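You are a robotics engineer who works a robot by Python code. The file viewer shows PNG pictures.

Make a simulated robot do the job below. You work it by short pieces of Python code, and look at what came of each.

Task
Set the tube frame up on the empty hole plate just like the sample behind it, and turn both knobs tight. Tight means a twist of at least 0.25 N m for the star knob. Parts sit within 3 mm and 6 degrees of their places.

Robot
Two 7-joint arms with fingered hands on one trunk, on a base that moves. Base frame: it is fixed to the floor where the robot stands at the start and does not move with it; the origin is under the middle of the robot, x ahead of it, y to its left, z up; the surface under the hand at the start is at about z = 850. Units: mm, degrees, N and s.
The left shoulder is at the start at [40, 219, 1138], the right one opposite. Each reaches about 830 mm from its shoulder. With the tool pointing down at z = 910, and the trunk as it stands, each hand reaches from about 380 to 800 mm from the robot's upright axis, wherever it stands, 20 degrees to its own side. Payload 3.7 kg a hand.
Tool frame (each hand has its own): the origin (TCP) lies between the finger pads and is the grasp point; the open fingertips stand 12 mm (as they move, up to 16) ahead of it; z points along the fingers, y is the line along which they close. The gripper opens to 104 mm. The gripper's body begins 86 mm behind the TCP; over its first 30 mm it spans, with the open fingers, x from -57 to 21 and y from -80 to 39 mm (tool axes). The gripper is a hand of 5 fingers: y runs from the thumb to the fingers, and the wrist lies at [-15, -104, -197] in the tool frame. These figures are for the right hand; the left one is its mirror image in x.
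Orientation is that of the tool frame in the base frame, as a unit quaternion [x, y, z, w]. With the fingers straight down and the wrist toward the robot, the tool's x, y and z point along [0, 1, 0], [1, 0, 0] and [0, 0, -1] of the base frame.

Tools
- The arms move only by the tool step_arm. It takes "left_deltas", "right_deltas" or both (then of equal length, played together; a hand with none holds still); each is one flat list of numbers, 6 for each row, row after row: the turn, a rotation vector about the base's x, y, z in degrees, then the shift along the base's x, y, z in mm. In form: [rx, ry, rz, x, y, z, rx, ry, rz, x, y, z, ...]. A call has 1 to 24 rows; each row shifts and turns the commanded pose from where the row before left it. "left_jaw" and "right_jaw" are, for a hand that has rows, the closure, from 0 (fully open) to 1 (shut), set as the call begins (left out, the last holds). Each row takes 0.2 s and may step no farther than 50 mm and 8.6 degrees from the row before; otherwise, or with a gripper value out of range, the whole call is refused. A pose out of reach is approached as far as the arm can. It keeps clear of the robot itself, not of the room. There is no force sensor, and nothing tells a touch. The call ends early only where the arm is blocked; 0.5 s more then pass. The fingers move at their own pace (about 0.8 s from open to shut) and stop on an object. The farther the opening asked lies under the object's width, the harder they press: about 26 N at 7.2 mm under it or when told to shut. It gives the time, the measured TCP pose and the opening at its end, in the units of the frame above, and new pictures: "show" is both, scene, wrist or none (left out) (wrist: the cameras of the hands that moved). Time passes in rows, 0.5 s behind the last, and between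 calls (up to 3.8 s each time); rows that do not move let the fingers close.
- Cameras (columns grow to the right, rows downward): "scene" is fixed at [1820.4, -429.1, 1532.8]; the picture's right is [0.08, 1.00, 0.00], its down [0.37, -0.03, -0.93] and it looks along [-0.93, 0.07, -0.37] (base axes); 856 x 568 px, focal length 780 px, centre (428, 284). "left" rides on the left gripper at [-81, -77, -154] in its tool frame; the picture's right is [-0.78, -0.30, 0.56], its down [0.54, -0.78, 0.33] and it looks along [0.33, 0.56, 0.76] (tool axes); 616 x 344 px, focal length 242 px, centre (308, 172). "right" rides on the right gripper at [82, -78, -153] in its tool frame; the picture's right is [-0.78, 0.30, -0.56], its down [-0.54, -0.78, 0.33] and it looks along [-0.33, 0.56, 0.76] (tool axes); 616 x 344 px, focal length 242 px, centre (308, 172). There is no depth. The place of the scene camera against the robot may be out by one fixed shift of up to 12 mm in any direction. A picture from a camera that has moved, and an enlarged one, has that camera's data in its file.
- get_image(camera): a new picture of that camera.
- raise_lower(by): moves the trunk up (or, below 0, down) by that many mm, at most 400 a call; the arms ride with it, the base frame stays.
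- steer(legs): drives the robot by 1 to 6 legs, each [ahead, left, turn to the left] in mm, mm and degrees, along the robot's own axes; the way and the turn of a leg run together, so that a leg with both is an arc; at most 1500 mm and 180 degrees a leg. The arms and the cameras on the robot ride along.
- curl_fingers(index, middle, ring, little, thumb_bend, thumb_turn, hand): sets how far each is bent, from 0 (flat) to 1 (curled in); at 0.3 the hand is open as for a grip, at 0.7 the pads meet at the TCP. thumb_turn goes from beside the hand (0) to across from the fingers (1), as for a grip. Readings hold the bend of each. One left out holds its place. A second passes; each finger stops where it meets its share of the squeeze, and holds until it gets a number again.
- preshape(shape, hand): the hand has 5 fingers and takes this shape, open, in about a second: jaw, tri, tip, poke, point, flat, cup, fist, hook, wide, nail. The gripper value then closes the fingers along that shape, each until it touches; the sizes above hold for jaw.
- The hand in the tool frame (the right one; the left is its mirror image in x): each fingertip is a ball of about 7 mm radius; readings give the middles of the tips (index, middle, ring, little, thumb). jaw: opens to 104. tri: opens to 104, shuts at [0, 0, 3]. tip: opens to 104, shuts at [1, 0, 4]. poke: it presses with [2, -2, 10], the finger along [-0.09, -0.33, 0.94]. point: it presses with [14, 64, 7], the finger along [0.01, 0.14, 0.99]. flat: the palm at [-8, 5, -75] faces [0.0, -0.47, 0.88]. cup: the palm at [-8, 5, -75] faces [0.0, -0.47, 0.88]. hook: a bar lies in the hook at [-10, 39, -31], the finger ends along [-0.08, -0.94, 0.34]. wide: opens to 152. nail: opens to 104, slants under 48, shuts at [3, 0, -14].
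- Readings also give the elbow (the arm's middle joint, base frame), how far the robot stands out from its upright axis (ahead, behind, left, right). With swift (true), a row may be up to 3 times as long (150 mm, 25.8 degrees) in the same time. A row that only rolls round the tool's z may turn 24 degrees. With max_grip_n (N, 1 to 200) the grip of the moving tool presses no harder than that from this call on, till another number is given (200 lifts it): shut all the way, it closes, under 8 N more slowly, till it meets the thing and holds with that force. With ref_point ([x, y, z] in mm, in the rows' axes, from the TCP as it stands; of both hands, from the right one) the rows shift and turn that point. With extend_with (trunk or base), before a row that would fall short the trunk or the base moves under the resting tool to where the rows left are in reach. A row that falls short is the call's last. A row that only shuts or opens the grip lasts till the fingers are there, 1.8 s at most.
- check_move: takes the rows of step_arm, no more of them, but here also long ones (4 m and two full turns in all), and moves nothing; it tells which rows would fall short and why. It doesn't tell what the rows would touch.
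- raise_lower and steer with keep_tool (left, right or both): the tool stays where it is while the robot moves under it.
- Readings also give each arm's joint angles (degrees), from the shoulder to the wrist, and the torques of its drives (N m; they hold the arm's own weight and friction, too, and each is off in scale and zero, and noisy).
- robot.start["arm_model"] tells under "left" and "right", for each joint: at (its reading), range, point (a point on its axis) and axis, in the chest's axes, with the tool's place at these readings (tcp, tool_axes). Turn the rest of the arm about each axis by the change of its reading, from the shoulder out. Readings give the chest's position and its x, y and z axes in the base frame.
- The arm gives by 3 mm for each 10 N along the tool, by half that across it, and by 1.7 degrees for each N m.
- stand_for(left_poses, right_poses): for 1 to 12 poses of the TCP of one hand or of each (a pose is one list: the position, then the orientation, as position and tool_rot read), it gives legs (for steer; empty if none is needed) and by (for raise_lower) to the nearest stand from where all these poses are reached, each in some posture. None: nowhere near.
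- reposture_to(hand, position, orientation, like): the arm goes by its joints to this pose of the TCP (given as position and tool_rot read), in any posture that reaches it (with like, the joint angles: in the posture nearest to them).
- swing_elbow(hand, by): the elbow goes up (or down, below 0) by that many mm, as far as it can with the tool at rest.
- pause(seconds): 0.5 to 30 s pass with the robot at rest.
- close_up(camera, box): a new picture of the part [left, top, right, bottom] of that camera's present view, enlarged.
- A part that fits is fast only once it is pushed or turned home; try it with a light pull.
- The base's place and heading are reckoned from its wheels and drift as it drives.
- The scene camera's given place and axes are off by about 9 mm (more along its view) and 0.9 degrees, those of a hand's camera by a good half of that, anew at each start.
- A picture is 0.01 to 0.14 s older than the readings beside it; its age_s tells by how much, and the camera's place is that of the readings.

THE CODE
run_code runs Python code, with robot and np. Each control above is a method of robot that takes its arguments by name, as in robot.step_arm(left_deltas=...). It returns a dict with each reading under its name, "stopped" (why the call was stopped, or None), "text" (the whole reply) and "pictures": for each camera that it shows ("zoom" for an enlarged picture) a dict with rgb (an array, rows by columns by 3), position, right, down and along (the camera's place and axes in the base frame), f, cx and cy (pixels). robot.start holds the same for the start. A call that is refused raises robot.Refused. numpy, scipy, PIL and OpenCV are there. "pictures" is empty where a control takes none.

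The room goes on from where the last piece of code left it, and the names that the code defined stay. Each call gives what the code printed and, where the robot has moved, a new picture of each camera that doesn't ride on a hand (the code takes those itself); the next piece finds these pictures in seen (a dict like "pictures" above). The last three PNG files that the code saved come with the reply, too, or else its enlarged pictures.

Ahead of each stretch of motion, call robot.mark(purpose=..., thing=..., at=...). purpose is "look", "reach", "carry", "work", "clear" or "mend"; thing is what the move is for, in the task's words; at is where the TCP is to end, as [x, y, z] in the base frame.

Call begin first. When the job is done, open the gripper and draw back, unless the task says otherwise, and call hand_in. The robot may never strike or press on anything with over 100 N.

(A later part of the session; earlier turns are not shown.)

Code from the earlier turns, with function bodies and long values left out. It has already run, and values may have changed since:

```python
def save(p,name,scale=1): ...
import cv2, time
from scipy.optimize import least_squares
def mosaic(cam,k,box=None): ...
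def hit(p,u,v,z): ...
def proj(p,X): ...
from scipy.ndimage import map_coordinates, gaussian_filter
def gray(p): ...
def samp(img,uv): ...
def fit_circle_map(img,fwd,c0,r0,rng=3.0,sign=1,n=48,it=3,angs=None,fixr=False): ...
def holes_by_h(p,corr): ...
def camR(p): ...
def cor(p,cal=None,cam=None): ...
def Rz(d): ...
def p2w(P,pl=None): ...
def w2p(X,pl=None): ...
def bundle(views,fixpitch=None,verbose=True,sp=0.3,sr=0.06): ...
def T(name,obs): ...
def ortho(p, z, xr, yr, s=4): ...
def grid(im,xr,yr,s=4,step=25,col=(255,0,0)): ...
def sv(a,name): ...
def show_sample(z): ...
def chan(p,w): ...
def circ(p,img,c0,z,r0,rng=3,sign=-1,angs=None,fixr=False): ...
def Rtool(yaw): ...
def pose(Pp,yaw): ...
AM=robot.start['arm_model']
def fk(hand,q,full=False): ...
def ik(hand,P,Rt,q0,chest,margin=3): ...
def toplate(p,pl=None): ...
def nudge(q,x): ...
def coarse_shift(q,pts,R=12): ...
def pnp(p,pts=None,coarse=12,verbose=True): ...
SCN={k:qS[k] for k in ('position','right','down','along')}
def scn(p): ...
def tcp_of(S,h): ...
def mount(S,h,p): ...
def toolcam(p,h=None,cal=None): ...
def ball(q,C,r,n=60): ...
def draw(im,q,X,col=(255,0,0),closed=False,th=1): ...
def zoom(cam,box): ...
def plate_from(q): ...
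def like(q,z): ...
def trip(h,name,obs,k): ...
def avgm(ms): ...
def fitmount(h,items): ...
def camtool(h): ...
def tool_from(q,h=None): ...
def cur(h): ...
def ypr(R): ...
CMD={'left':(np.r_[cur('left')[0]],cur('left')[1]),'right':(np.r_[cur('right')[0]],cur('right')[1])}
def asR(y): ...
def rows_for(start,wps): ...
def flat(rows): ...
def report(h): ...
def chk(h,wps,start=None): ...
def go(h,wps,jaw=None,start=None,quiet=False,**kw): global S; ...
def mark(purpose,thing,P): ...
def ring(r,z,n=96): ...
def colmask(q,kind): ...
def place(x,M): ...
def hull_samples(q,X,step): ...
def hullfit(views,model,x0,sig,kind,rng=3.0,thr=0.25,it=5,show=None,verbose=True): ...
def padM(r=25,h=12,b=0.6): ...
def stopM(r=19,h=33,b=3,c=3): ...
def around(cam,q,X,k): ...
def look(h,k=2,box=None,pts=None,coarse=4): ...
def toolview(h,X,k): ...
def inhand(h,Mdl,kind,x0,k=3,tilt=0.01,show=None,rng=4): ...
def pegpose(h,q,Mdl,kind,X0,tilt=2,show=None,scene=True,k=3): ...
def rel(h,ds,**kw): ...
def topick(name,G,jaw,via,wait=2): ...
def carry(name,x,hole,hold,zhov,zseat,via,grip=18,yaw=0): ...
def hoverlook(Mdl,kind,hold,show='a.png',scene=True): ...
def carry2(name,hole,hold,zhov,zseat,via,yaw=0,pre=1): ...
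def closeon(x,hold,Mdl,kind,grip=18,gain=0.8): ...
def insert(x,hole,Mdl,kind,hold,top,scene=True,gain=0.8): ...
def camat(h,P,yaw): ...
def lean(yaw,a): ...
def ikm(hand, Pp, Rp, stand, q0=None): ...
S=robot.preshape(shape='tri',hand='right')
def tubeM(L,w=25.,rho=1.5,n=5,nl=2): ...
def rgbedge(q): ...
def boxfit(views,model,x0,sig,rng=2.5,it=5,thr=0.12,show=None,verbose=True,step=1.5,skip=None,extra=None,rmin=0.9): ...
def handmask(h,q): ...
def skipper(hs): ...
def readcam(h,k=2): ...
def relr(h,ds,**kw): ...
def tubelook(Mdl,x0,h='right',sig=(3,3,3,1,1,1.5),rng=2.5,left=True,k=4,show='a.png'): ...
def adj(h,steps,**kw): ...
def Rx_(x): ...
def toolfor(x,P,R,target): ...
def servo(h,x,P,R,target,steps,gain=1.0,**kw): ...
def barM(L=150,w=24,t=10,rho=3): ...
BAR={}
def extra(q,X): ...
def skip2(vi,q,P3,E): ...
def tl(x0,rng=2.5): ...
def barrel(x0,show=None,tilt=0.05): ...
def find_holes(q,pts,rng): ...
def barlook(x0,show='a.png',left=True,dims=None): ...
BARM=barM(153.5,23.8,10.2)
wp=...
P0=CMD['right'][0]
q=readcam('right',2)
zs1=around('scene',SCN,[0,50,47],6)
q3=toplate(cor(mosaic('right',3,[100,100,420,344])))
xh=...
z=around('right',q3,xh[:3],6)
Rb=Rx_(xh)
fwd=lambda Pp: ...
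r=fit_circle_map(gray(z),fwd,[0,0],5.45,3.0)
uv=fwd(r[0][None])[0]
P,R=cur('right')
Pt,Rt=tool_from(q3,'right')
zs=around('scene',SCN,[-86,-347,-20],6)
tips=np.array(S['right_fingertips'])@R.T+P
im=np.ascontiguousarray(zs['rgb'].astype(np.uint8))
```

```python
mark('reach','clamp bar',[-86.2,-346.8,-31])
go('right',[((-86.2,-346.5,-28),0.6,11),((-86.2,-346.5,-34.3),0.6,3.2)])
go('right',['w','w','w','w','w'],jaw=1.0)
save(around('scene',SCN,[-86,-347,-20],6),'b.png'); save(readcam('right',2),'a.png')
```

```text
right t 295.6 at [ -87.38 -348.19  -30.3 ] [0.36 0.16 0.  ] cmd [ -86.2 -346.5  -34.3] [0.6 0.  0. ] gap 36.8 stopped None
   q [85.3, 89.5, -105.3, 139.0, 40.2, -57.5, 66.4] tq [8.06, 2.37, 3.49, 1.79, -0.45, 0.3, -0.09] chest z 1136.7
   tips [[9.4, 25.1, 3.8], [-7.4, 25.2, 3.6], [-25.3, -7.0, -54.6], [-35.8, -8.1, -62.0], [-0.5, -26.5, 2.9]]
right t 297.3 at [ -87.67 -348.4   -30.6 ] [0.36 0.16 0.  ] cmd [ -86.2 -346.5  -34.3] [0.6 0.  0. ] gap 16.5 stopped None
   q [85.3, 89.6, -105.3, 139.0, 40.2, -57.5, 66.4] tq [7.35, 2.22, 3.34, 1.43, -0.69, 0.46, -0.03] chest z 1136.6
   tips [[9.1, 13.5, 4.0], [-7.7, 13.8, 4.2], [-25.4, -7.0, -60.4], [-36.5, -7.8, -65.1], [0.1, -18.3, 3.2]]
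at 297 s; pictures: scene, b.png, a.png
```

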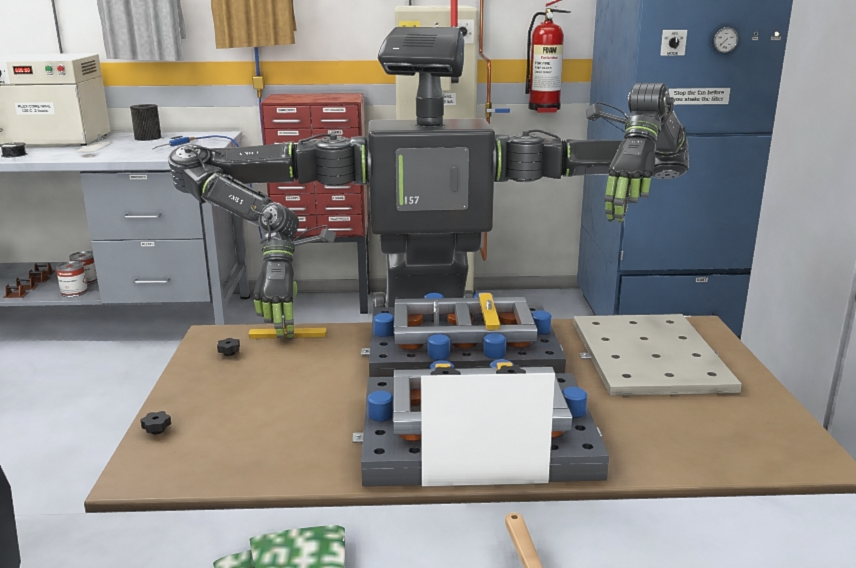

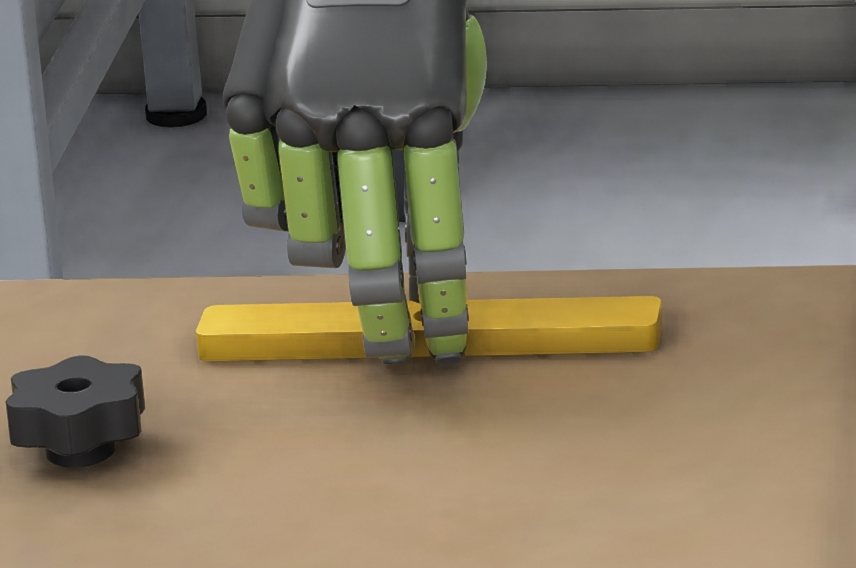

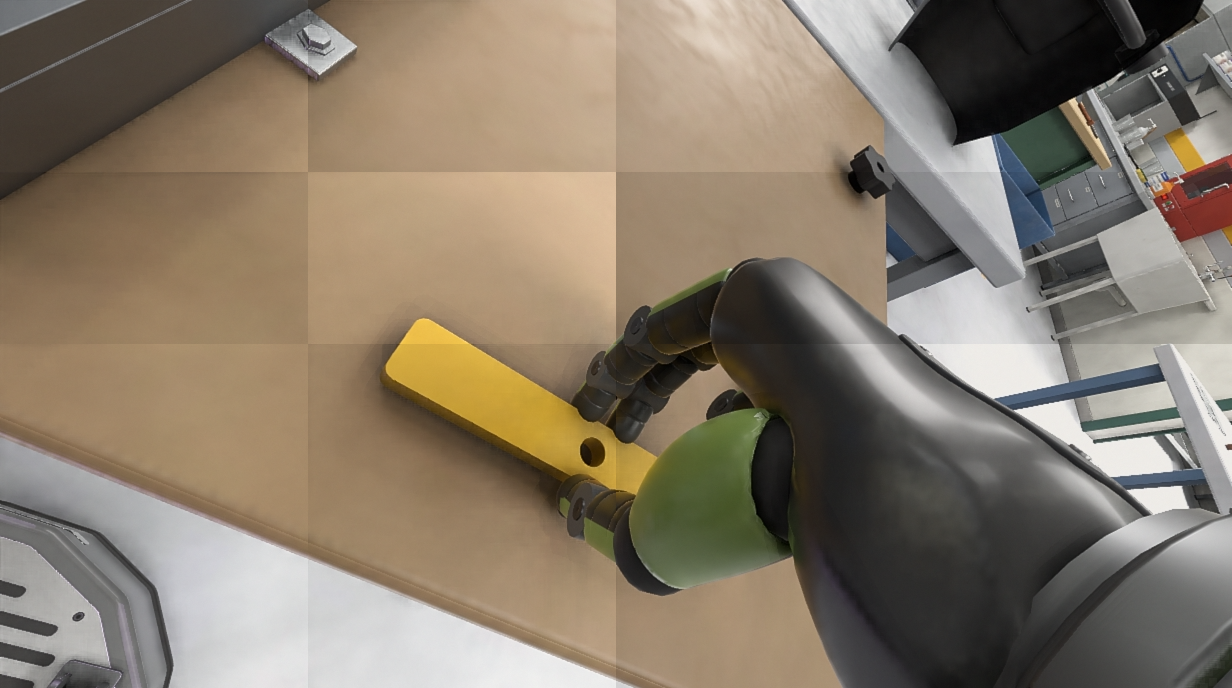

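```python
mark('carry','clamp bar',[1,-48,86])
P0=CMD['right'][0]
wp=[(P0+[0,0,8],None,4),(P0+[0,0,40],None,16),((-75,-310,70),12,38),((-45,-190,120),48,40),((-8,-70,115),84,35),((-1.9,-45.8,100),90,25),((-1.9,-45.8,84),90,16)]
print(len(rows_for(CMD['right'],wp)[0]))
r=chk('right',wp)
if 'every row' in r['text']:
    go('right',wp)
    x,P,R,vs=barlook(np.array([-1,-2,-1.3,0,0,0]))
```

```text
19
19 rows: every row is in reach
right fingertips at the last pose, as now bent (base frame): [[440.0, -320.0, 975.0], [457.0, -321.0, 975.0], [474.0, -342.0, 1039.0], [485.0, -344.0, 1044.0], [449.0, -353.0, 976.0]]
right t 302.3 at [ -2.34 -48.38  86.5 ] [89.77  0.23 -0.23] cmd [ -1.9 -45.8  84. ] [90.  0.  0.] gap 15.9 stopped None
   q [92.2, 33.1, -86.2, 96.9, 108.6, -61.0, -27.6] tq [24.08, 1.31, 5.52, -0.46, 0.44, 0.92, 0.05] chest z 1139.5
   tips [[10.8, 14.3, 4.1], [-11.0, 13.8, 4.5], [-24.6, -3.7, -64.9], [-36.6, -5.8, -69.7], [-1.6, -18.9, 3.4]]
pnp right 8 holes; corr [ 4.25 -1.22 -0.37 -0.08 -0.03  0.11] sd [0.29 0.14 0.18 0.03 0.07 0.01] rms 0.51
tool by holes [  0.8  -48.41  85.33] [89.8   0.16  0.  ]
fit [ -0.29 -50.01  84.43  -0.66  -0.3    0.44] sd [0.12 0.1  0.13 0.83 0.1  0.07] [(69, 132), (101, 132), (0, 132)]
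hole in the bar model [ 0.07 -0.3 ] 5.55 1.0
hole in the bar model [ 0.36 -0.02] 5.4 0.9791666666666666
hole top (array([ -0.15, -50.12,  84.3 ]), [0.12, 0.12]) from hand [-1.1 -1.6 -0.9]
at 302 s; pictures: scene, a.png, b.png
```

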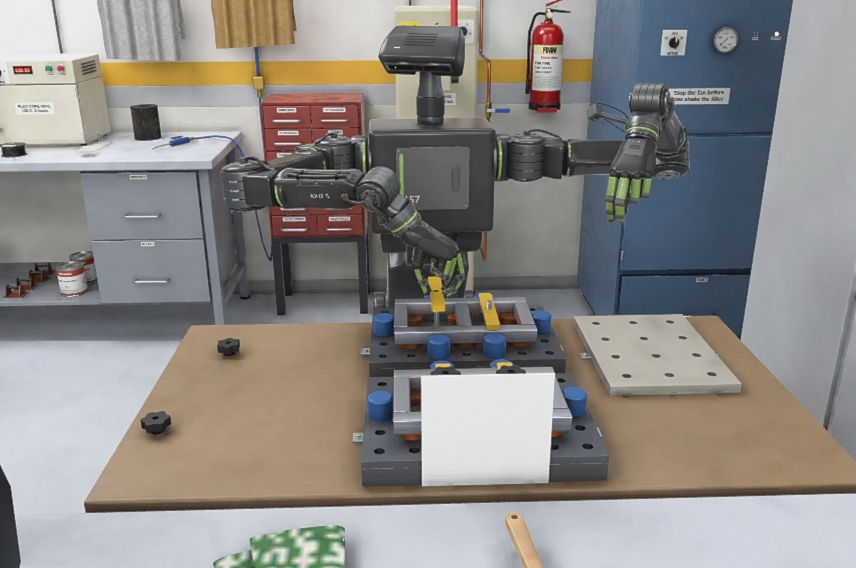

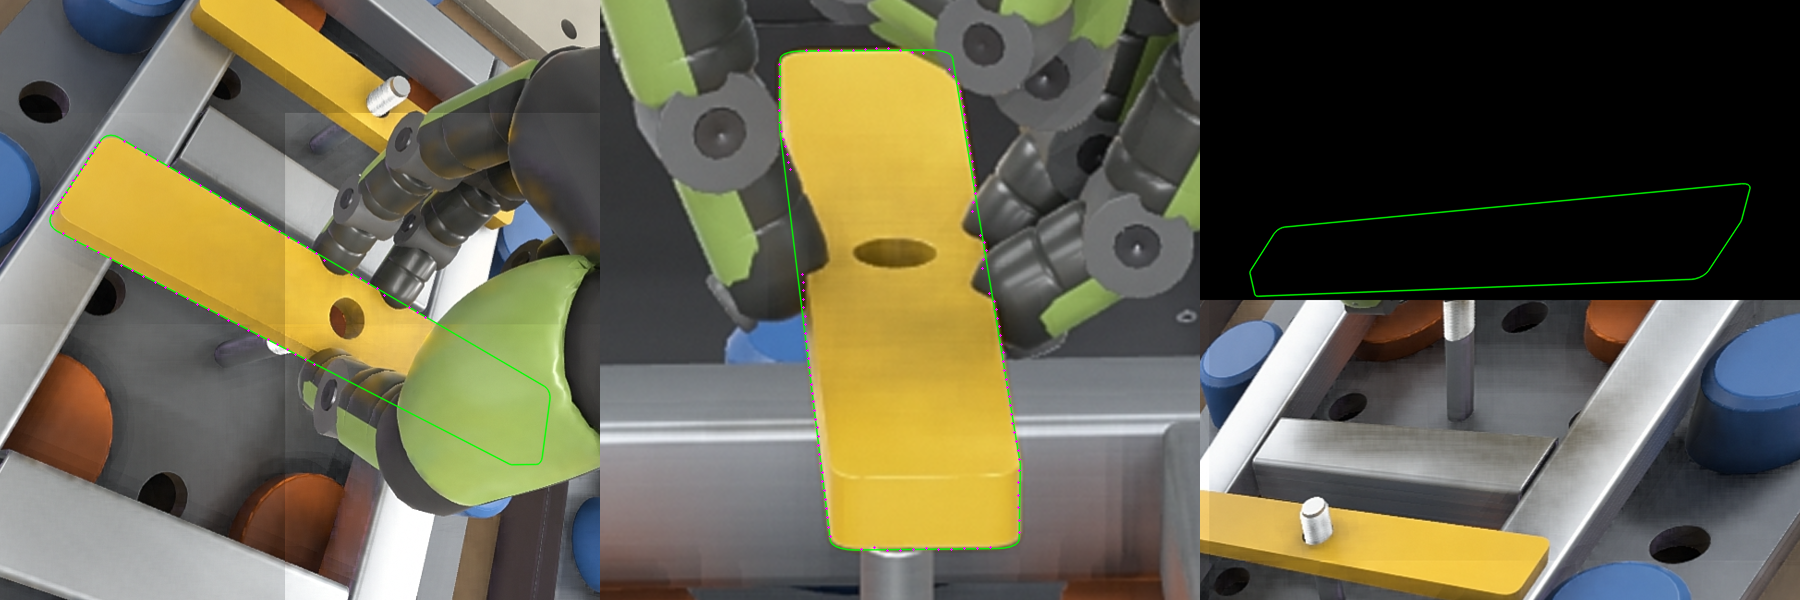

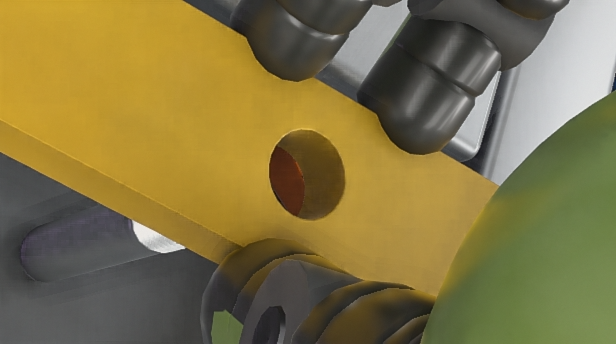

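```python
mark('carry','clamp bar',[1,-48.3,49])
adj('right',[((0.15,0.1,-9.8),(0,0.2,-0.3),5)])
x,P,R,vs=barlook(np.array([-1.1,-1.6,-0.9,0,0,0]),left=False)
```

```text
right t 303.2 at [ -0.53 -49.03  75.8 ] [89.89  0.11  0.57] cmd [ -1.75 -45.7   74.2 ] [89.7  0.   0.2] gap 15.5 stopped None
   q [91.0, 33.0, -86.4, 96.5, 108.4, -60.6, -28.2] tq [23.81, 1.71, 5.48, -0.06, 0.43, 0.85, 0.02] chest z 1139.5
   tips [[5.4, 13.8, 2.7], [-6.2, 13.3, 4.4], [-24.6, -3.7, -64.9], [-36.6, -5.8, -69.7], [-1.6, -18.9, 3.4]]
pnp right 9 holes; corr [ 4.09 -1.72 -1.   -0.07 -0.01  0.14] sd [0.35 0.09 0.12 0.02 0.08 0.01] rms 0.4
tool by holes [  1.47 -48.94  76.11] [89.78  0.13  0.6 ]
fit [  0.41 -50.78  75.18  -1.32   0.25   2.88] sd [0.12 0.11 0.13 0.96 0.11 0.07] [(67, 132), (95, 132)]
hole in the bar model [-0.07 -0.44] 5.54 1.0
hole in the bar model [ 0.42 -0.13] 5.43 1.0
hole top (array([  0.47, -50.99,  74.98]), [0.13, 0.13]) from hand [-1.05 -1.83 -0.93]
at 303 s; pictures: scene, a.png, b.png
```

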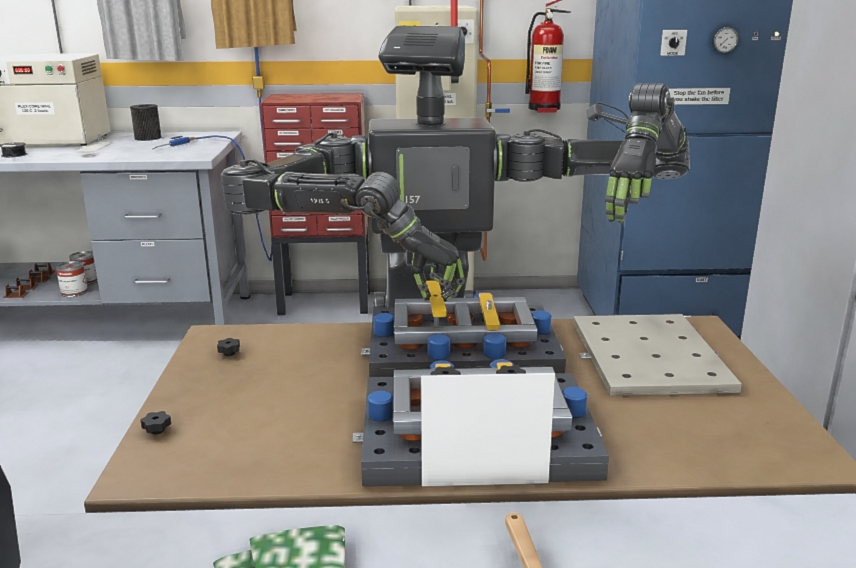

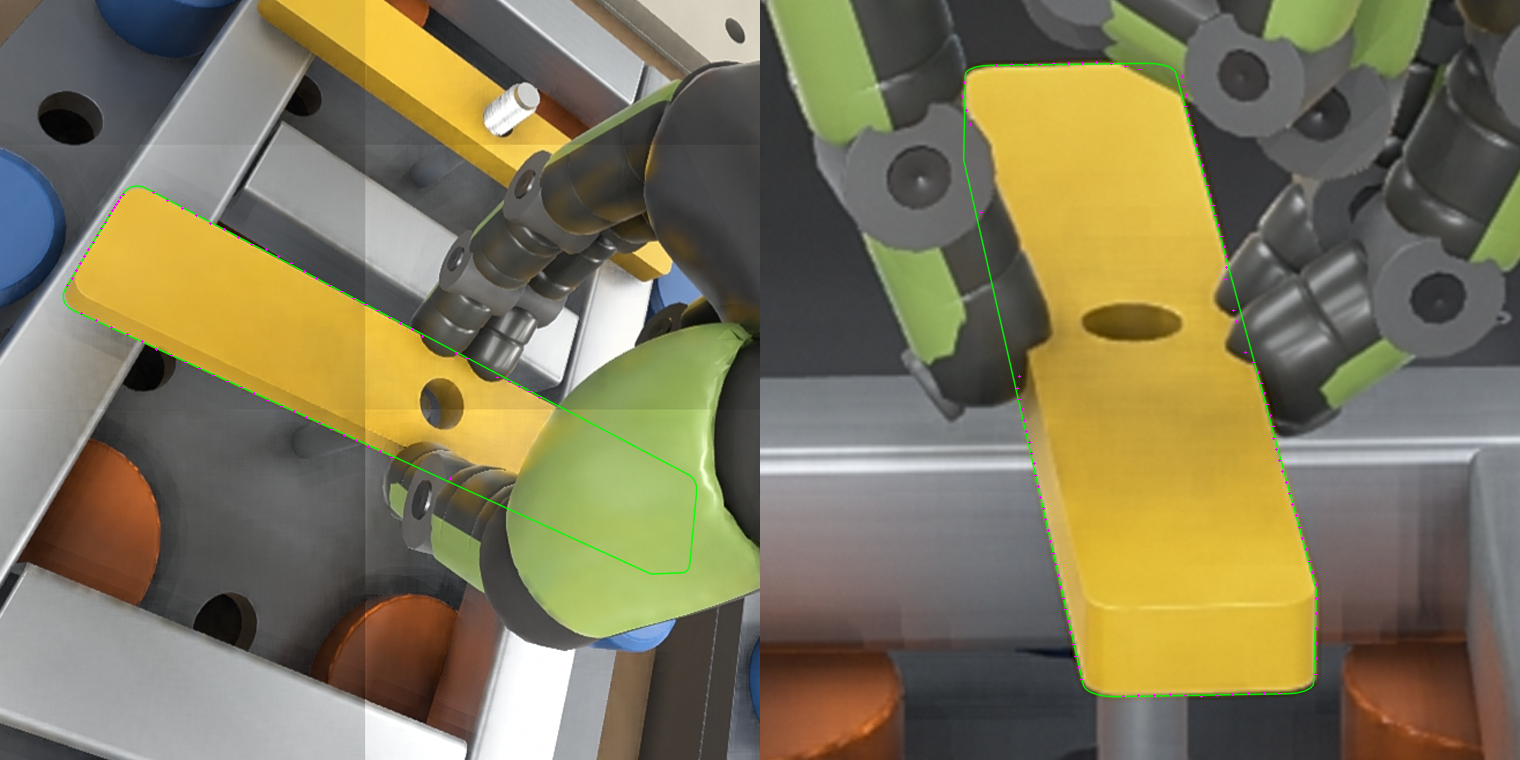

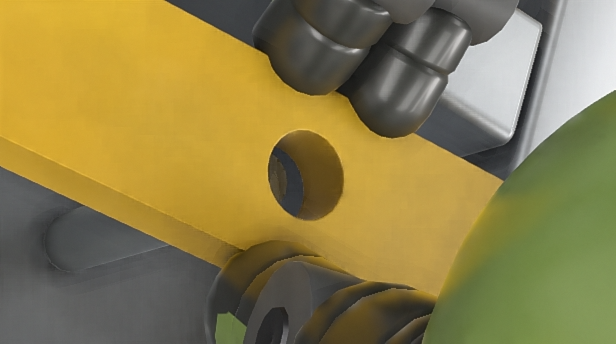

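```python
adj('right',[((-0.45,1.0,-1),(0,0,-1.3),4),((-0.45,1.0,-7.5),(0,0,-1.3),2.2)])
x,P,R,vs=barlook(np.array([-1.1,-1.7,-0.9,0,0,1]),left=False)
```

```text
right t 304.4 at [ -2.41 -49.68  69.4 ] [88.51 -0.    0.57] cmd [ -2.2 -44.7  66.7] [88.4   0.01  0.2 ] gap 16.0 stopped None
   q [90.6, 33.3, -87.0, 97.3, 107.0, -59.4, -26.4] tq [23.3, 0.92, 5.32, -0.77, 0.4, 0.85, -0.08] chest z 1139.5
   tips [[5.4, 13.8, 2.7], [-6.2, 13.3, 4.4], [-24.6, -3.7, -64.9], [-36.6, -5.8, -69.7], [-1.6, -18.9, 3.4]]
pnp right 10 holes; corr [ 3.17 -2.05 -0.97 -0.05 -0.02  0.05] sd [0.25 0.11 0.15 0.03 0.06 0.01] rms 0.44
tool by holes [  0.46 -48.55  69.32] [88.46  0.05  0.67]
fit [ -0.69 -50.34  68.3   -1.7   -0.19   0.58] sd [0.12 0.11 0.14 0.89 0.11 0.07] [(67, 132), (93, 132)]
hole in the bar model [ 0.   -0.39] 5.56 0.875
hole in the bar model [ 0.34 -0.09] 5.45 0.9791666666666666
hole top (array([ -0.6 , -50.54,  68.15]), [0.12, 0.12]) from hand [-1.15 -1.79 -1.02]
at 304 s; pictures: scene, a.png, b.png
```

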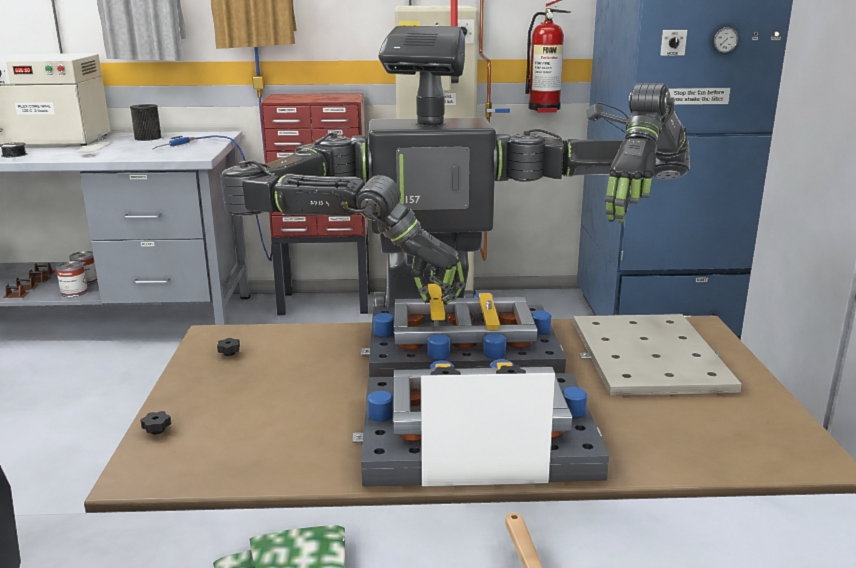

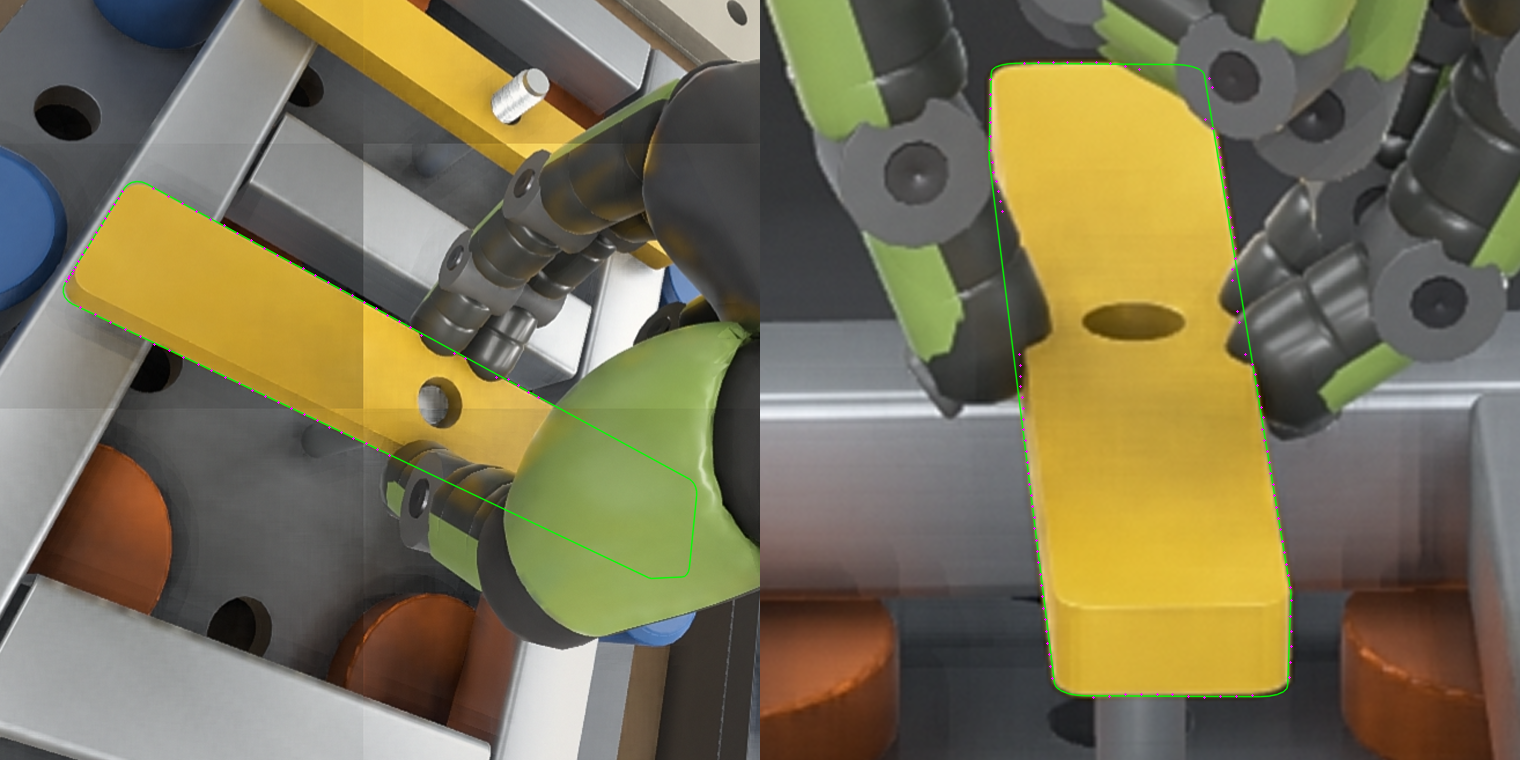

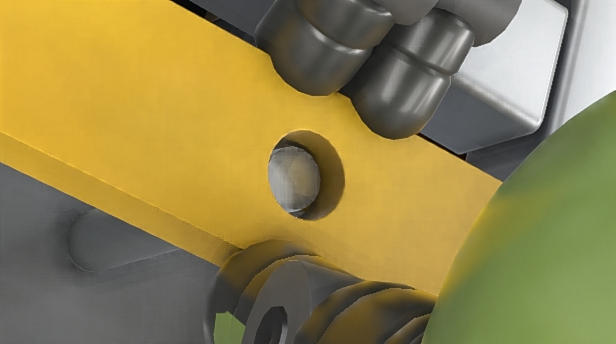

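```python
adj('right',[((0.5,0.5,-16.5),(0,0,-0.4),4.2),((0.5,0.5,-21.4),(0,0,-0.4),2.5)])
x,P,R,vs=barlook(np.array([-1.1,-1.7,-0.9,0,0,0]),left=False)
```

```text
right t 305.9 at [ -0.71 -49.74  48.4 ] [87.82  0.12  0.69] cmd [ -1.7 -44.2  45.3] [88.    0.01  0.2 ] gap 15.2 stopped None
   q [88.4, 33.4, -87.9, 97.5, 104.8, -57.5, -26.3] tq [21.6, 0.68, 4.61, 0.34, 0.56, 0.55, -0.08] chest z 1139.5
   tips [[8.9, 14.2, 4.1], [-7.7, 13.2, 4.7], [-24.6, -3.7, -64.9], [-36.6, -5.8, -69.7], [-0.5, -19.0, 3.4]]
pnp right 5 holes; corr [ 2.83 -1.73 -0.09 -0.06 -0.03  0.02] sd [0.43 0.16 0.29 0.05 0.13 0.02] rms 0.34
tool by holes [  1.1  -48.44  48.68] [87.95  0.02  0.58]
fit [ -0.84 -50.09  46.94  -1.15   0.04  -0.89] sd [0.12 0.09 0.14 0.74 0.11 0.07] [(70, 132), (100, 132)]
hole in the bar model [ 0.25 -0.26] 5.6 0.625
hole in the bar model [-0.27  0.14] 5.82 0.4791666666666667
hole top (array([ -0.64, -50.17,  47.05]), [0.22, 0.22]) from hand [-1.94 -1.65 -1.74]
at 306 s; pictures: scene, a.png, b.png
```

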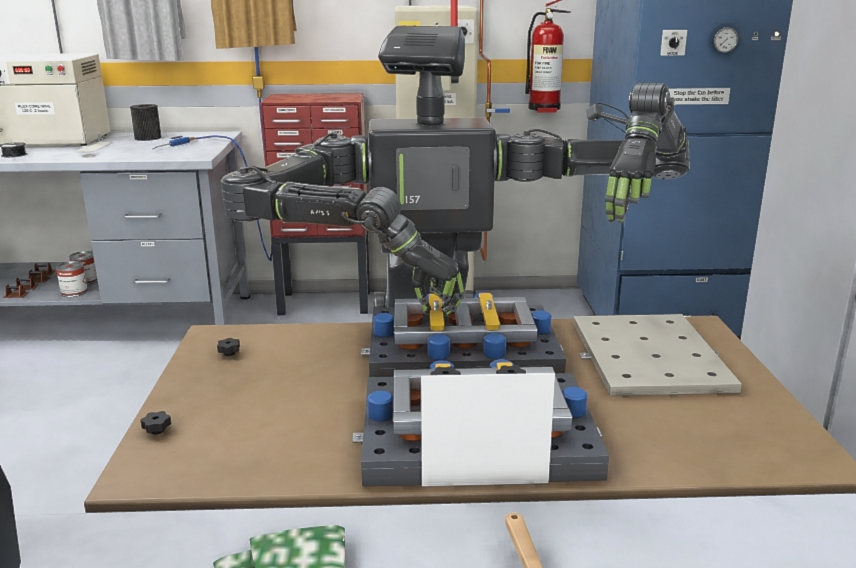

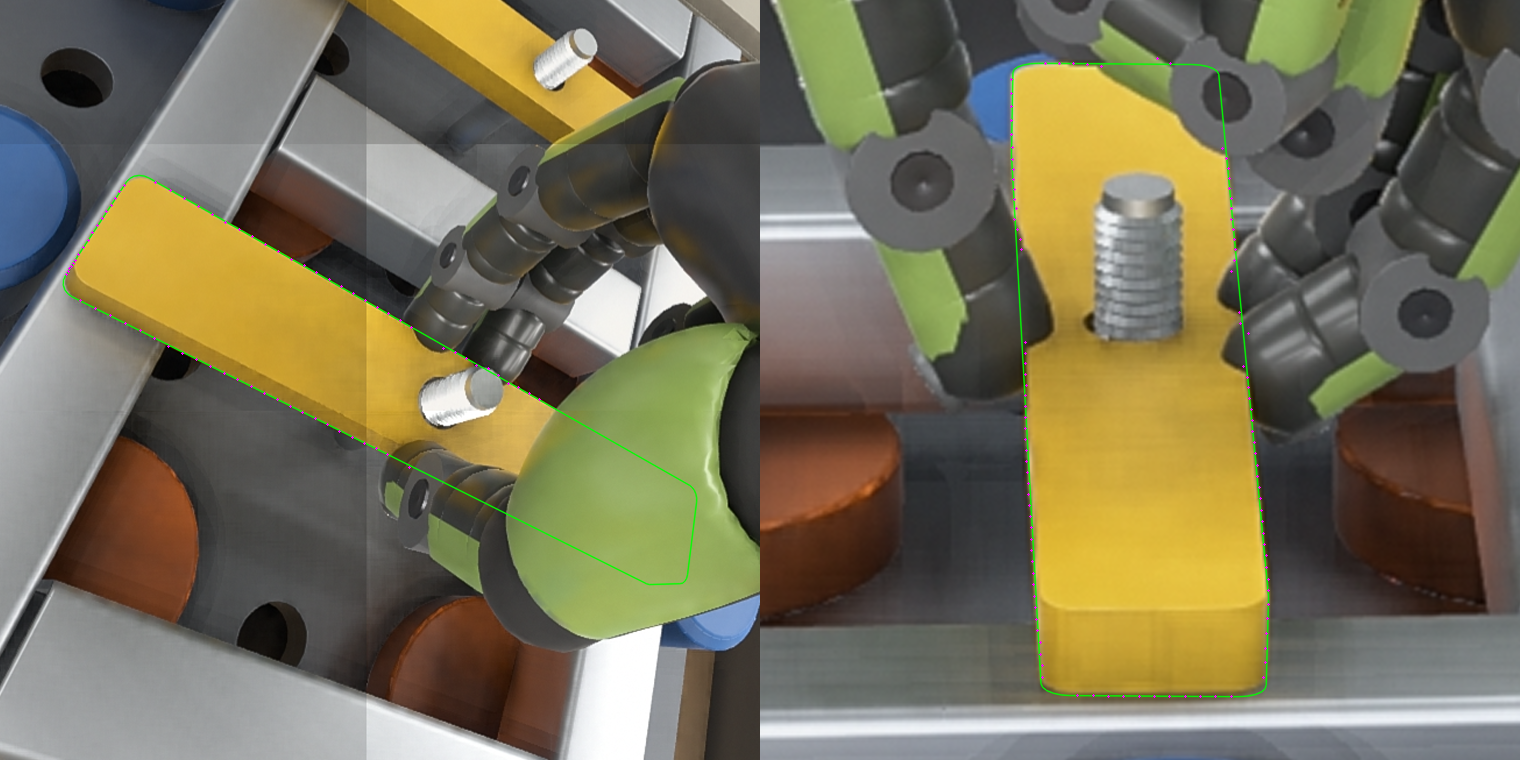

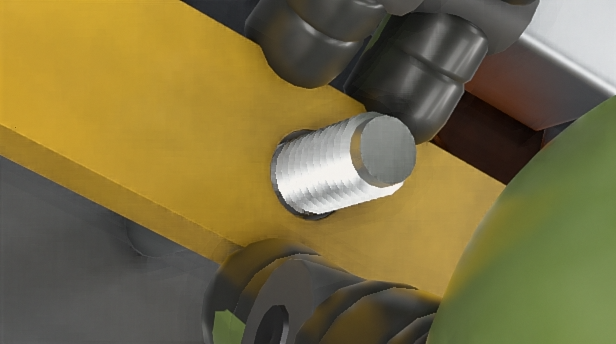

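```python
def rollcheck(y,z=75,y0=180,y1=-120,stp=20):
    wp=[((0,-48,100),90,200,100),((0,y,100),90,200,100),((0,y,z),y0,200,100)]+[((0,y,z),a,200,100) for a in np.arange(y0-stp,y1-1,-stp)]
    rows,end=rows_for(CMD['right'],wp)
    r=robot.check_move(right_deltas=flat(rows[:24])); print(y,y0,y1,len(rows),r['text']); return r
for y in (-50,50):
    rollcheck(y,75,170,-70)
    rollcheck(y,75,150,-110)
ims=[]
for X in ([-7,-449,-25],[277,-504,-25]):
    z=around('scene',SCN,X,6); c=proj(z,np.array(X,float)); 
    ims.append(cv2.resize(z['rgb'][max(0,int(c[1])-130):int(c[1])+130,max(0,int(c[0])-130):int(c[0])+130],(780,780),interpolation=cv2.INTER_CUBIC))
sv(np.clip((np.hstack(ims)/255.)**0.6*255,0,255),'a.png')
print(AM['right']['range'])
```

```text
-50 170 -70 15 every row is in reach
right fingertips at the last pose, as now bent (base frame): [[464.0, -349.0, 966.0], [448.0, -355.0, 966.0], [426.0, -343.0, 1035.0], [414.0, -346.0, 1040.0], [445.0, -321.0, 967.0]]
-50 150 -110 16 every row is in reach
right fingertips at the last pose, as now bent (base frame): [[454.0, -355.0, 966.0], [438.0, -349.0, 966.0], [429.0, -326.0, 1035.0], [418.0, -321.0, 1040.0], [458.0, -321.0, 967.0]]
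50 170 -70 15 every row is in reach
right fingertips at the last pose, as now bent (base frame): [[466.0, -249.0, 966.0], [450.0, -255.0, 966.0], [428.0, -243.0, 1035.0], [416.0, -246.0, 1040.0], [447.0, -221.0, 967.0]]
50 150 -110 16 right hand would fall short: row 16 (row 16: joint 2, 6 at its end (1 is at the shoulder); short by 2.0 mm and 16.0 degrees; no clear posture reaches the last pose from here; it does with the base 100.0 mm ahead and 0.0 to the left; it does with the tool turned by [14.0, -5.0, 0.0] degrees about the base axes; with extend_with the robot looks for a place from which the rows are in reach)
right fingertips at the last pose, as now bent (base frame): [[457.0, -255.0, 966.0], [441.0, -249.0, 966.0], [431.0, -226.0, 1035.0], [421.0, -221.0, 1040.0], [460.0, -221.0, 967.0]]
[[-66.0, 170.0], [-23.0, 147.0], [-147.0, 147.0], [2.0, 144.0], [-164.0, 164.0], [-115.0, 115.0], [-172.0, 172.0]]
at 306 s; pictures: scene, a.png
```

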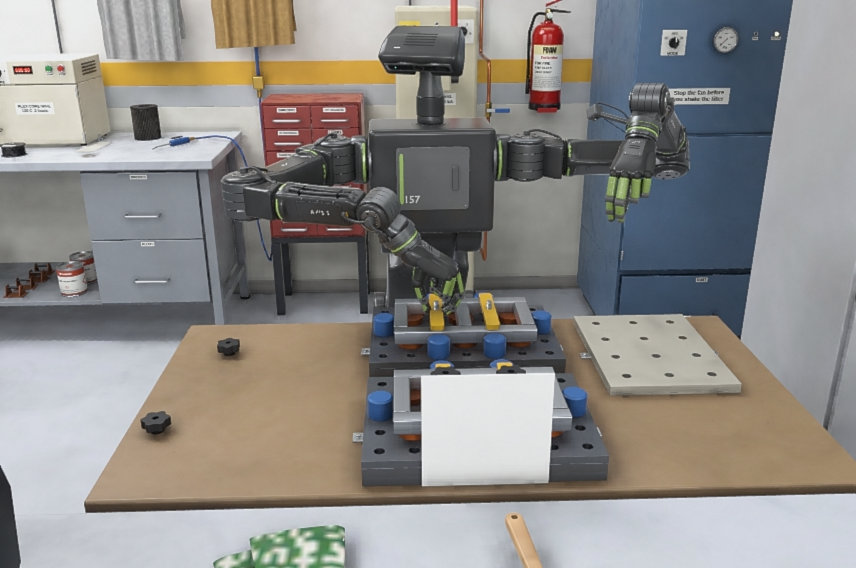

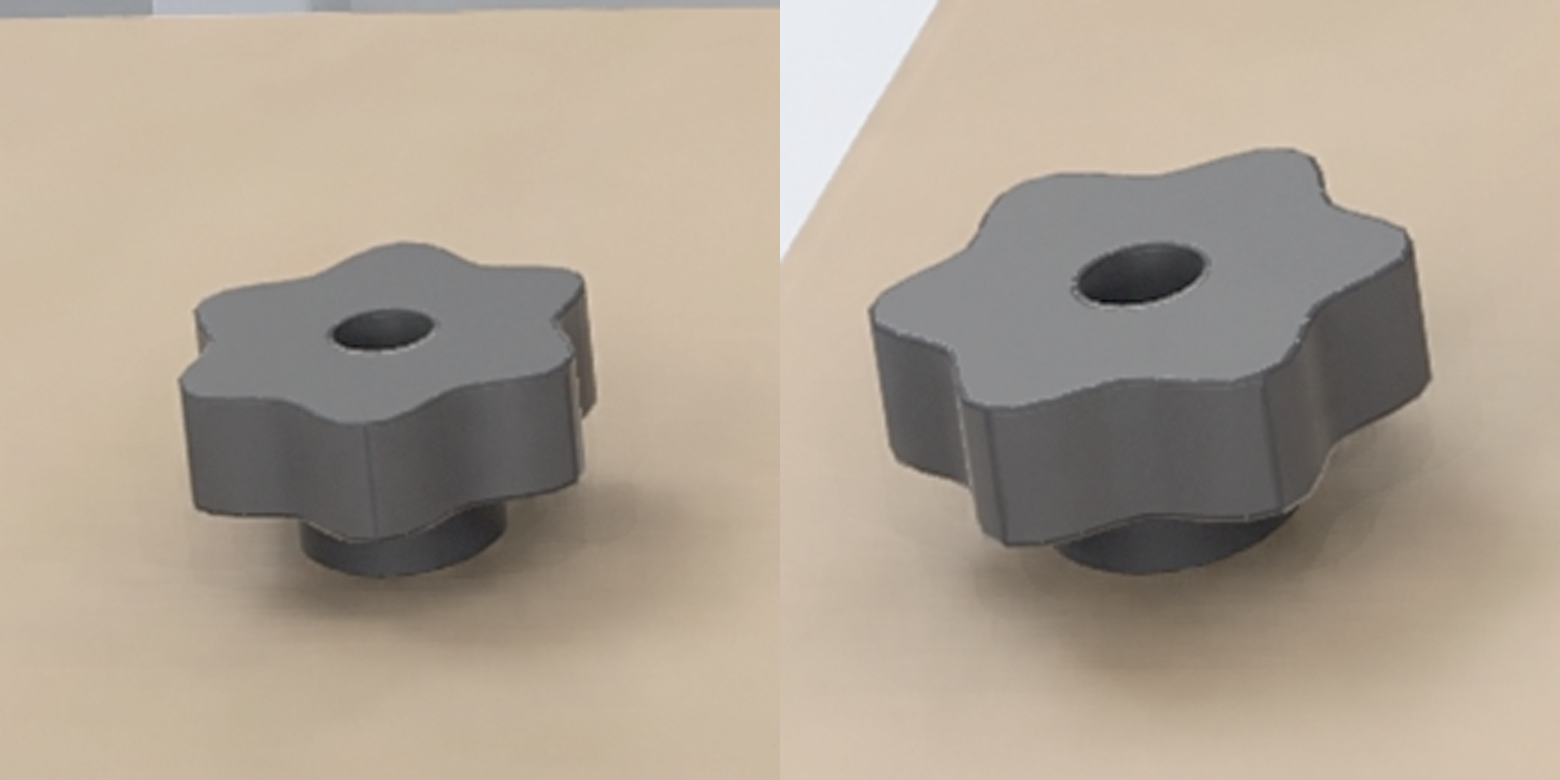

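```python
KD=dict(r0=22.0,a=2.6,b=0.0,hs=16.0,H=26.0,rh=12.0,ri=5.5)
def knobcurves(x,kd,n=120):
    th=np.linspace(0,2*np.pi,n,endpoint=False)
    r=kd['r0']+kd['a']*np.cos(6*th)+kd['b']*np.cos(12*th)
    top=np.c_[r*np.cos(th),r*np.sin(th),0*th]
    cs=[top,top-[0,0,kd['hs']],ring(kd['ri'],0,36),ring(kd['rh'],-kd['H'],48)]
    return [place(x,c) for c in cs]
def knobfit(views,x0,sig,free=(),rng=2.5,it=6,thr=0.06,show='a.png',hands=('right',),kd=None,verbose=True,N=600):
    kd=dict(kd or KD); x=np.r_[np.array(x0,float),[kd[k] for k in free]]; xs=x.copy(); sg=np.r_[sig,[2.0]*len(free)]
    def cur_(x):
        k=dict(kd); k.update(zip(free,x[6:])); return knobcurves(x[:6],k)
    for t in range(it):
        C=cur_(x); X=np.vstack(C); T=np.vstack([np.roll(c,-1,0)-np.roll(c,1,0) for c in C]); T/=np.linalg.norm(T,axis=1)[:,None]
        cid=np.concatenate([[i]*len(c) for i,c in enumerate(C)]); ax=Rx_(x)[:,2]; data=[]
        for q in views:
            ch=rgbedge(q); H,W=ch[0].shape
            uv=proj(q,X); v=q['position']-X; v/=np.linalg.norm(v,axis=1)[:,None]
            no=np.cross(T,ax); vis=np.ones(len(X),bool)
            polyT=proj(q,C[0]).astype(np.float32); polyB=proj(q,C[1]).astype(np.float32); polyM=proj(q,C[1]*0.7+C[0]*0.3).astype(np.float32)
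            for i in np.where((cid==1)|(cid==3))[0]:
                p=(float(uv[i,0]),float(uv[i,1]))
                vis[i]=(no[i]@v[i]>0.15) and cv2.pointPolygonTest(polyT,p,True)<-2 and cv2.pointPolygonTest(polyM,p,True)<0 and (cid[i]==1 or cv2.pointPolygonTest(polyB,p,True)<-3)
            d=proj(q,X+T*0.01)-uv; d/=np.linalg.norm(d,axis=1)[:,None]; n=np.c_[d[:,1],-d[:,0]]
            ppm=q['f']/((X-q['position'])@q['along']); rr=np.linspace(-rng,rng,41)
            pts=uv[:,None]+n[:,None]*(rr[None,:]*ppm[:,None])[...,None]
            gs=[np.gradient(gaussian_filter(np.mean([samp(c,pts+d[:,None]*s) for s in (-1,0,1)],0),[0,max(0.6,0.12*40/(2*rng))]),axis=1)/(rr[1]-rr[0]) for c in ch]
            gm=(gs[0]+gs[1]+gs[2])/3; g=np.sqrt(gm**2+4*sum((gg-gm)**2 for gg in gs)/3)
            gw=np.sqrt(g)*np.exp(-0.5*(rr/(rng*0.9))**2)
            idx=gw[:,1:-1].argmax(1)+1; ii=np.arange(len(idx))
            for _ in range(3):
                idx=np.clip(idx+(g[ii,idx+1]>g[ii,idx])*1-((g[ii,idx-1]>g[ii,idx])&(g[ii,idx+1]<=g[ii,idx]))*1,1,39)
            g0,g1,g2=g[ii,idx-1],g[ii,idx],g[ii,idx+1]
            off=rr[idx]+np.clip(0.5*(g0-g2)/(g0-2*g1+g2-1e-9),-1,1)*(rr[1]-rr[0]); E=uv+n*(off*ppm)[:,None]
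            ok=vis&(g1>thr)&(idx>1)&(idx<39)&(E[:,0]>3)&(E[:,0]<W-3)&(E[:,1]>3)&(E[:,1]<H-3)
            ok&=~skipper(hands)(0,q,X,E)
            data.append((q,np.where(ok)[0],n[ok],E[ok],ppm[ok],int(vis.sum()),vis))
        def res(x,split=False):
            X=np.vstack(cur_(x)); o=[((proj(q,X[i])-E)*n).sum(1)/ppm for q,i,n,E,ppm,_,_ in data]
            return o if split else np.concatenate(o)
        sc=max(0.18,rng*0.25)
        for _ in range(4):
            w=1/np.sqrt(1+(res(x)/sc)**2)**1.5
            s=least_squares(lambda x:np.r_[res(x)*w/0.4,(x-xs)/sg],x); x=s.x
        rng=max(0.8,rng*0.7)
    sd=np.sqrt(np.diag(np.linalg.inv(s.jac.T@s.jac)))
    if verbose: print('knob',x,'sd',sd,[(int((np.abs(r)<0.3).sum()),d[5]) for r,d in zip(res(x,True),data)])
    if show:
        ims=[]
        for d in data:
            q=d[0]; X=np.vstack(cur_(x)); uv=proj(q,X); c=(uv.max(0)+uv.min(0))/2; hw=np.ptp(uv,axis=0).max()*0.85; k=N/(2*hw)
            A=np.array([[k,0,N/2-k*(c[0]-0.5)-0.5],[0,k,N/2-k*(c[1]-0.5)-0.5]])
            im=cv2.warpAffine(np.ascontiguousarray(((q['rgb']/255.)**0.65*255).astype(np.uint8)),A,(N,N),flags=cv2.INTER_CUBIC)
            for e in (uv[d[6]]-c)*k+N/2: cv2.circle(im,(int(e[0]),int(e[1])),1,(0,255,0),-1)
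            for e in (d[3]-c)*k+N/2: im[int(np.clip(e[1],0,N-1)),int(np.clip(e[0],0,N-1))]=(255,0,255)
            ims.append(im)
        sv(np.hstack(ims),show)
    return x,int(sum((np.abs(r)<0.3).sum() for r in res(x,True)))
KN={}
for nm,X in (('k1',[-7,-449,-15.6]),('k2',[277,-504,-15.6])):
    z=around('scene',SCN,X,6)
    best=max((knobfit([z],np.r_[X,0,0,ph],[8,8,0.05,0.05,0.05,10],rng=4,it=6,show=None,verbose=False) for ph in (0,15,30,45)),key=lambda t:t[1])
    KN[nm]=knobfit([z],best[0][:6],[8,8,0.05,0.05,0.05,10],free=('r0','a','b','hs','H','rh','ri'),rng=2,show=nm+'.png',N=800)[0]
```

```text
knob [  -1.91 -447.86  -15.6     0.01   -0.01    6.8    20.17    2.34   -0.04   14.05   27.48   11.94    5.15] sd [0.15 0.07 0.05 0.05 0.05 0.44 0.08 0.09 0.1  0.11 0.35 0.47 0.12] [(206, 224)]
knob [ 272.63 -506.81  -15.6    -0.     -0.     19.86   23.3     1.5     0.08   15.81   25.34   13.72    5.25] sd [0.16 0.1  0.05 0.05 0.05 1.01 0.12 0.15 0.14 0.17 0.4  0.44 0.09] [(104, 220)]
at 306 s; pictures: k1.png, k2.png
```

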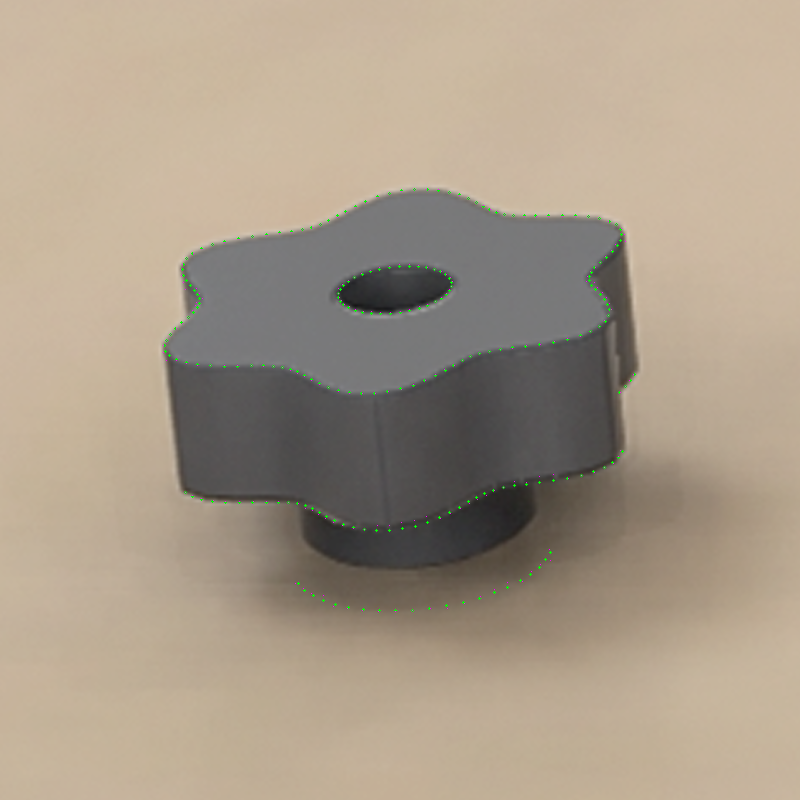

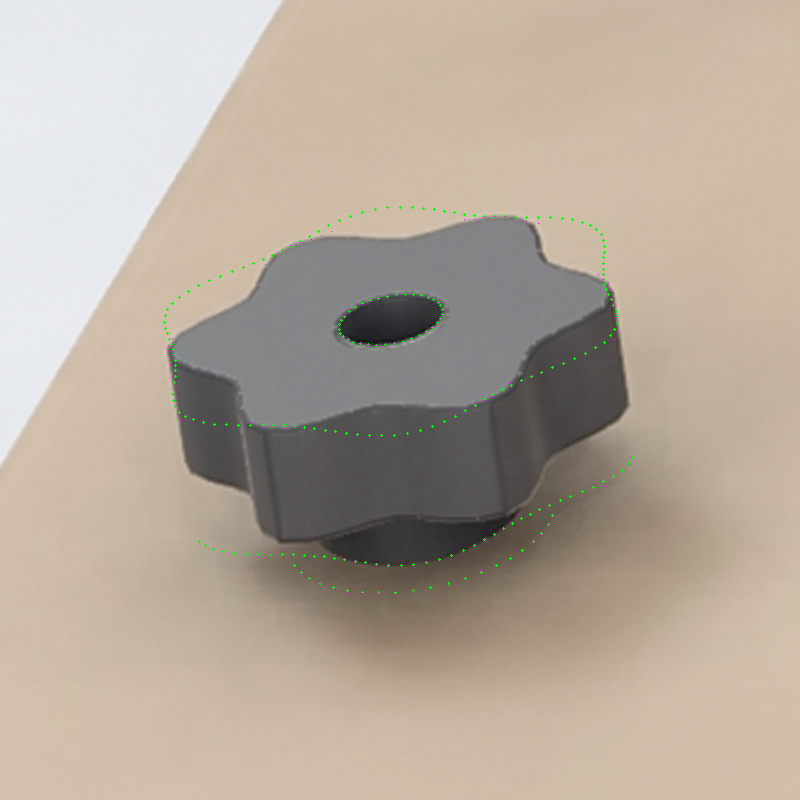

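```python
KD=dict(r0=20.2,a=2.34,b=0.0,hs=14.0,H=23.5,rh=10.8,ri=5.15)
ZK={nm:around('scene',SCN,KN[nm][:3],6) for nm in KN}
KN['k2'][5]=45
for rep in range(2):
  Hs=[]
  for nm in ('k1','k2'):
    z=ZK[nm]; X=hit(z,*proj(z,KN[nm][:3]),-41.9+KD['H'])
    KN[nm]=knobfit([z],np.r_[X,0,0,KN[nm][5]],[8,8,0.05,0.05,0.05,10],free=('r0','a','b','hs','H','rh','ri'),rng=2,show=nm+'.png',N=800)[0]; Hs.append(KN[nm][10:12])
  KD['H'],KD['rh']=np.mean(Hs,0)
print(KD)
```

```text
knob [  -7.87 -449.32  -18.4     0.     -0.      6.48   20.22    2.35    0.02   14.13   23.99   10.48    5.2 ] sd [0.15 0.07 0.05 0.05 0.05 0.44 0.08 0.09 0.1  0.11 0.28 0.37 0.11] [(205, 224)]
knob [ 267.98 -508.51  -18.4     0.     -0.     41.82   20.24    2.38    0.04   14.12   24.01   10.52    5.28] sd [0.12 0.07 0.05 0.05 0.05 0.35 0.07 0.08 0.08 0.12 0.42 0.53 0.1 ] [(218, 227)]
knob [  -6.82 -449.06  -17.9     0.     -0.      6.49   20.2     2.35    0.02   14.12   23.99   10.44    5.19] sd [0.15 0.07 0.05 0.05 0.05 0.44 0.08 0.09 0.1  0.11 0.28 0.37 0.11] [(205, 224)]
knob [ 268.83 -508.2   -17.9     0.     -0.     41.82   20.22    2.37    0.04   14.11   24.05   10.44    5.27] sd [0.12 0.07 0.05 0.05 0.05 0.35 0.07 0.08 0.08 0.12 0.42 0.53 0.1 ] [(218, 227)]
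{'r0': 20.2, 'a': 2.34, 'b': 0.0, 'hs': 14.0, 'H': np.float64(24.02018716246208), 'rh': np.float64(10.440520601259802), 'ri': 5.15}
at 306 s; pictures: k1.png, k2.png
```

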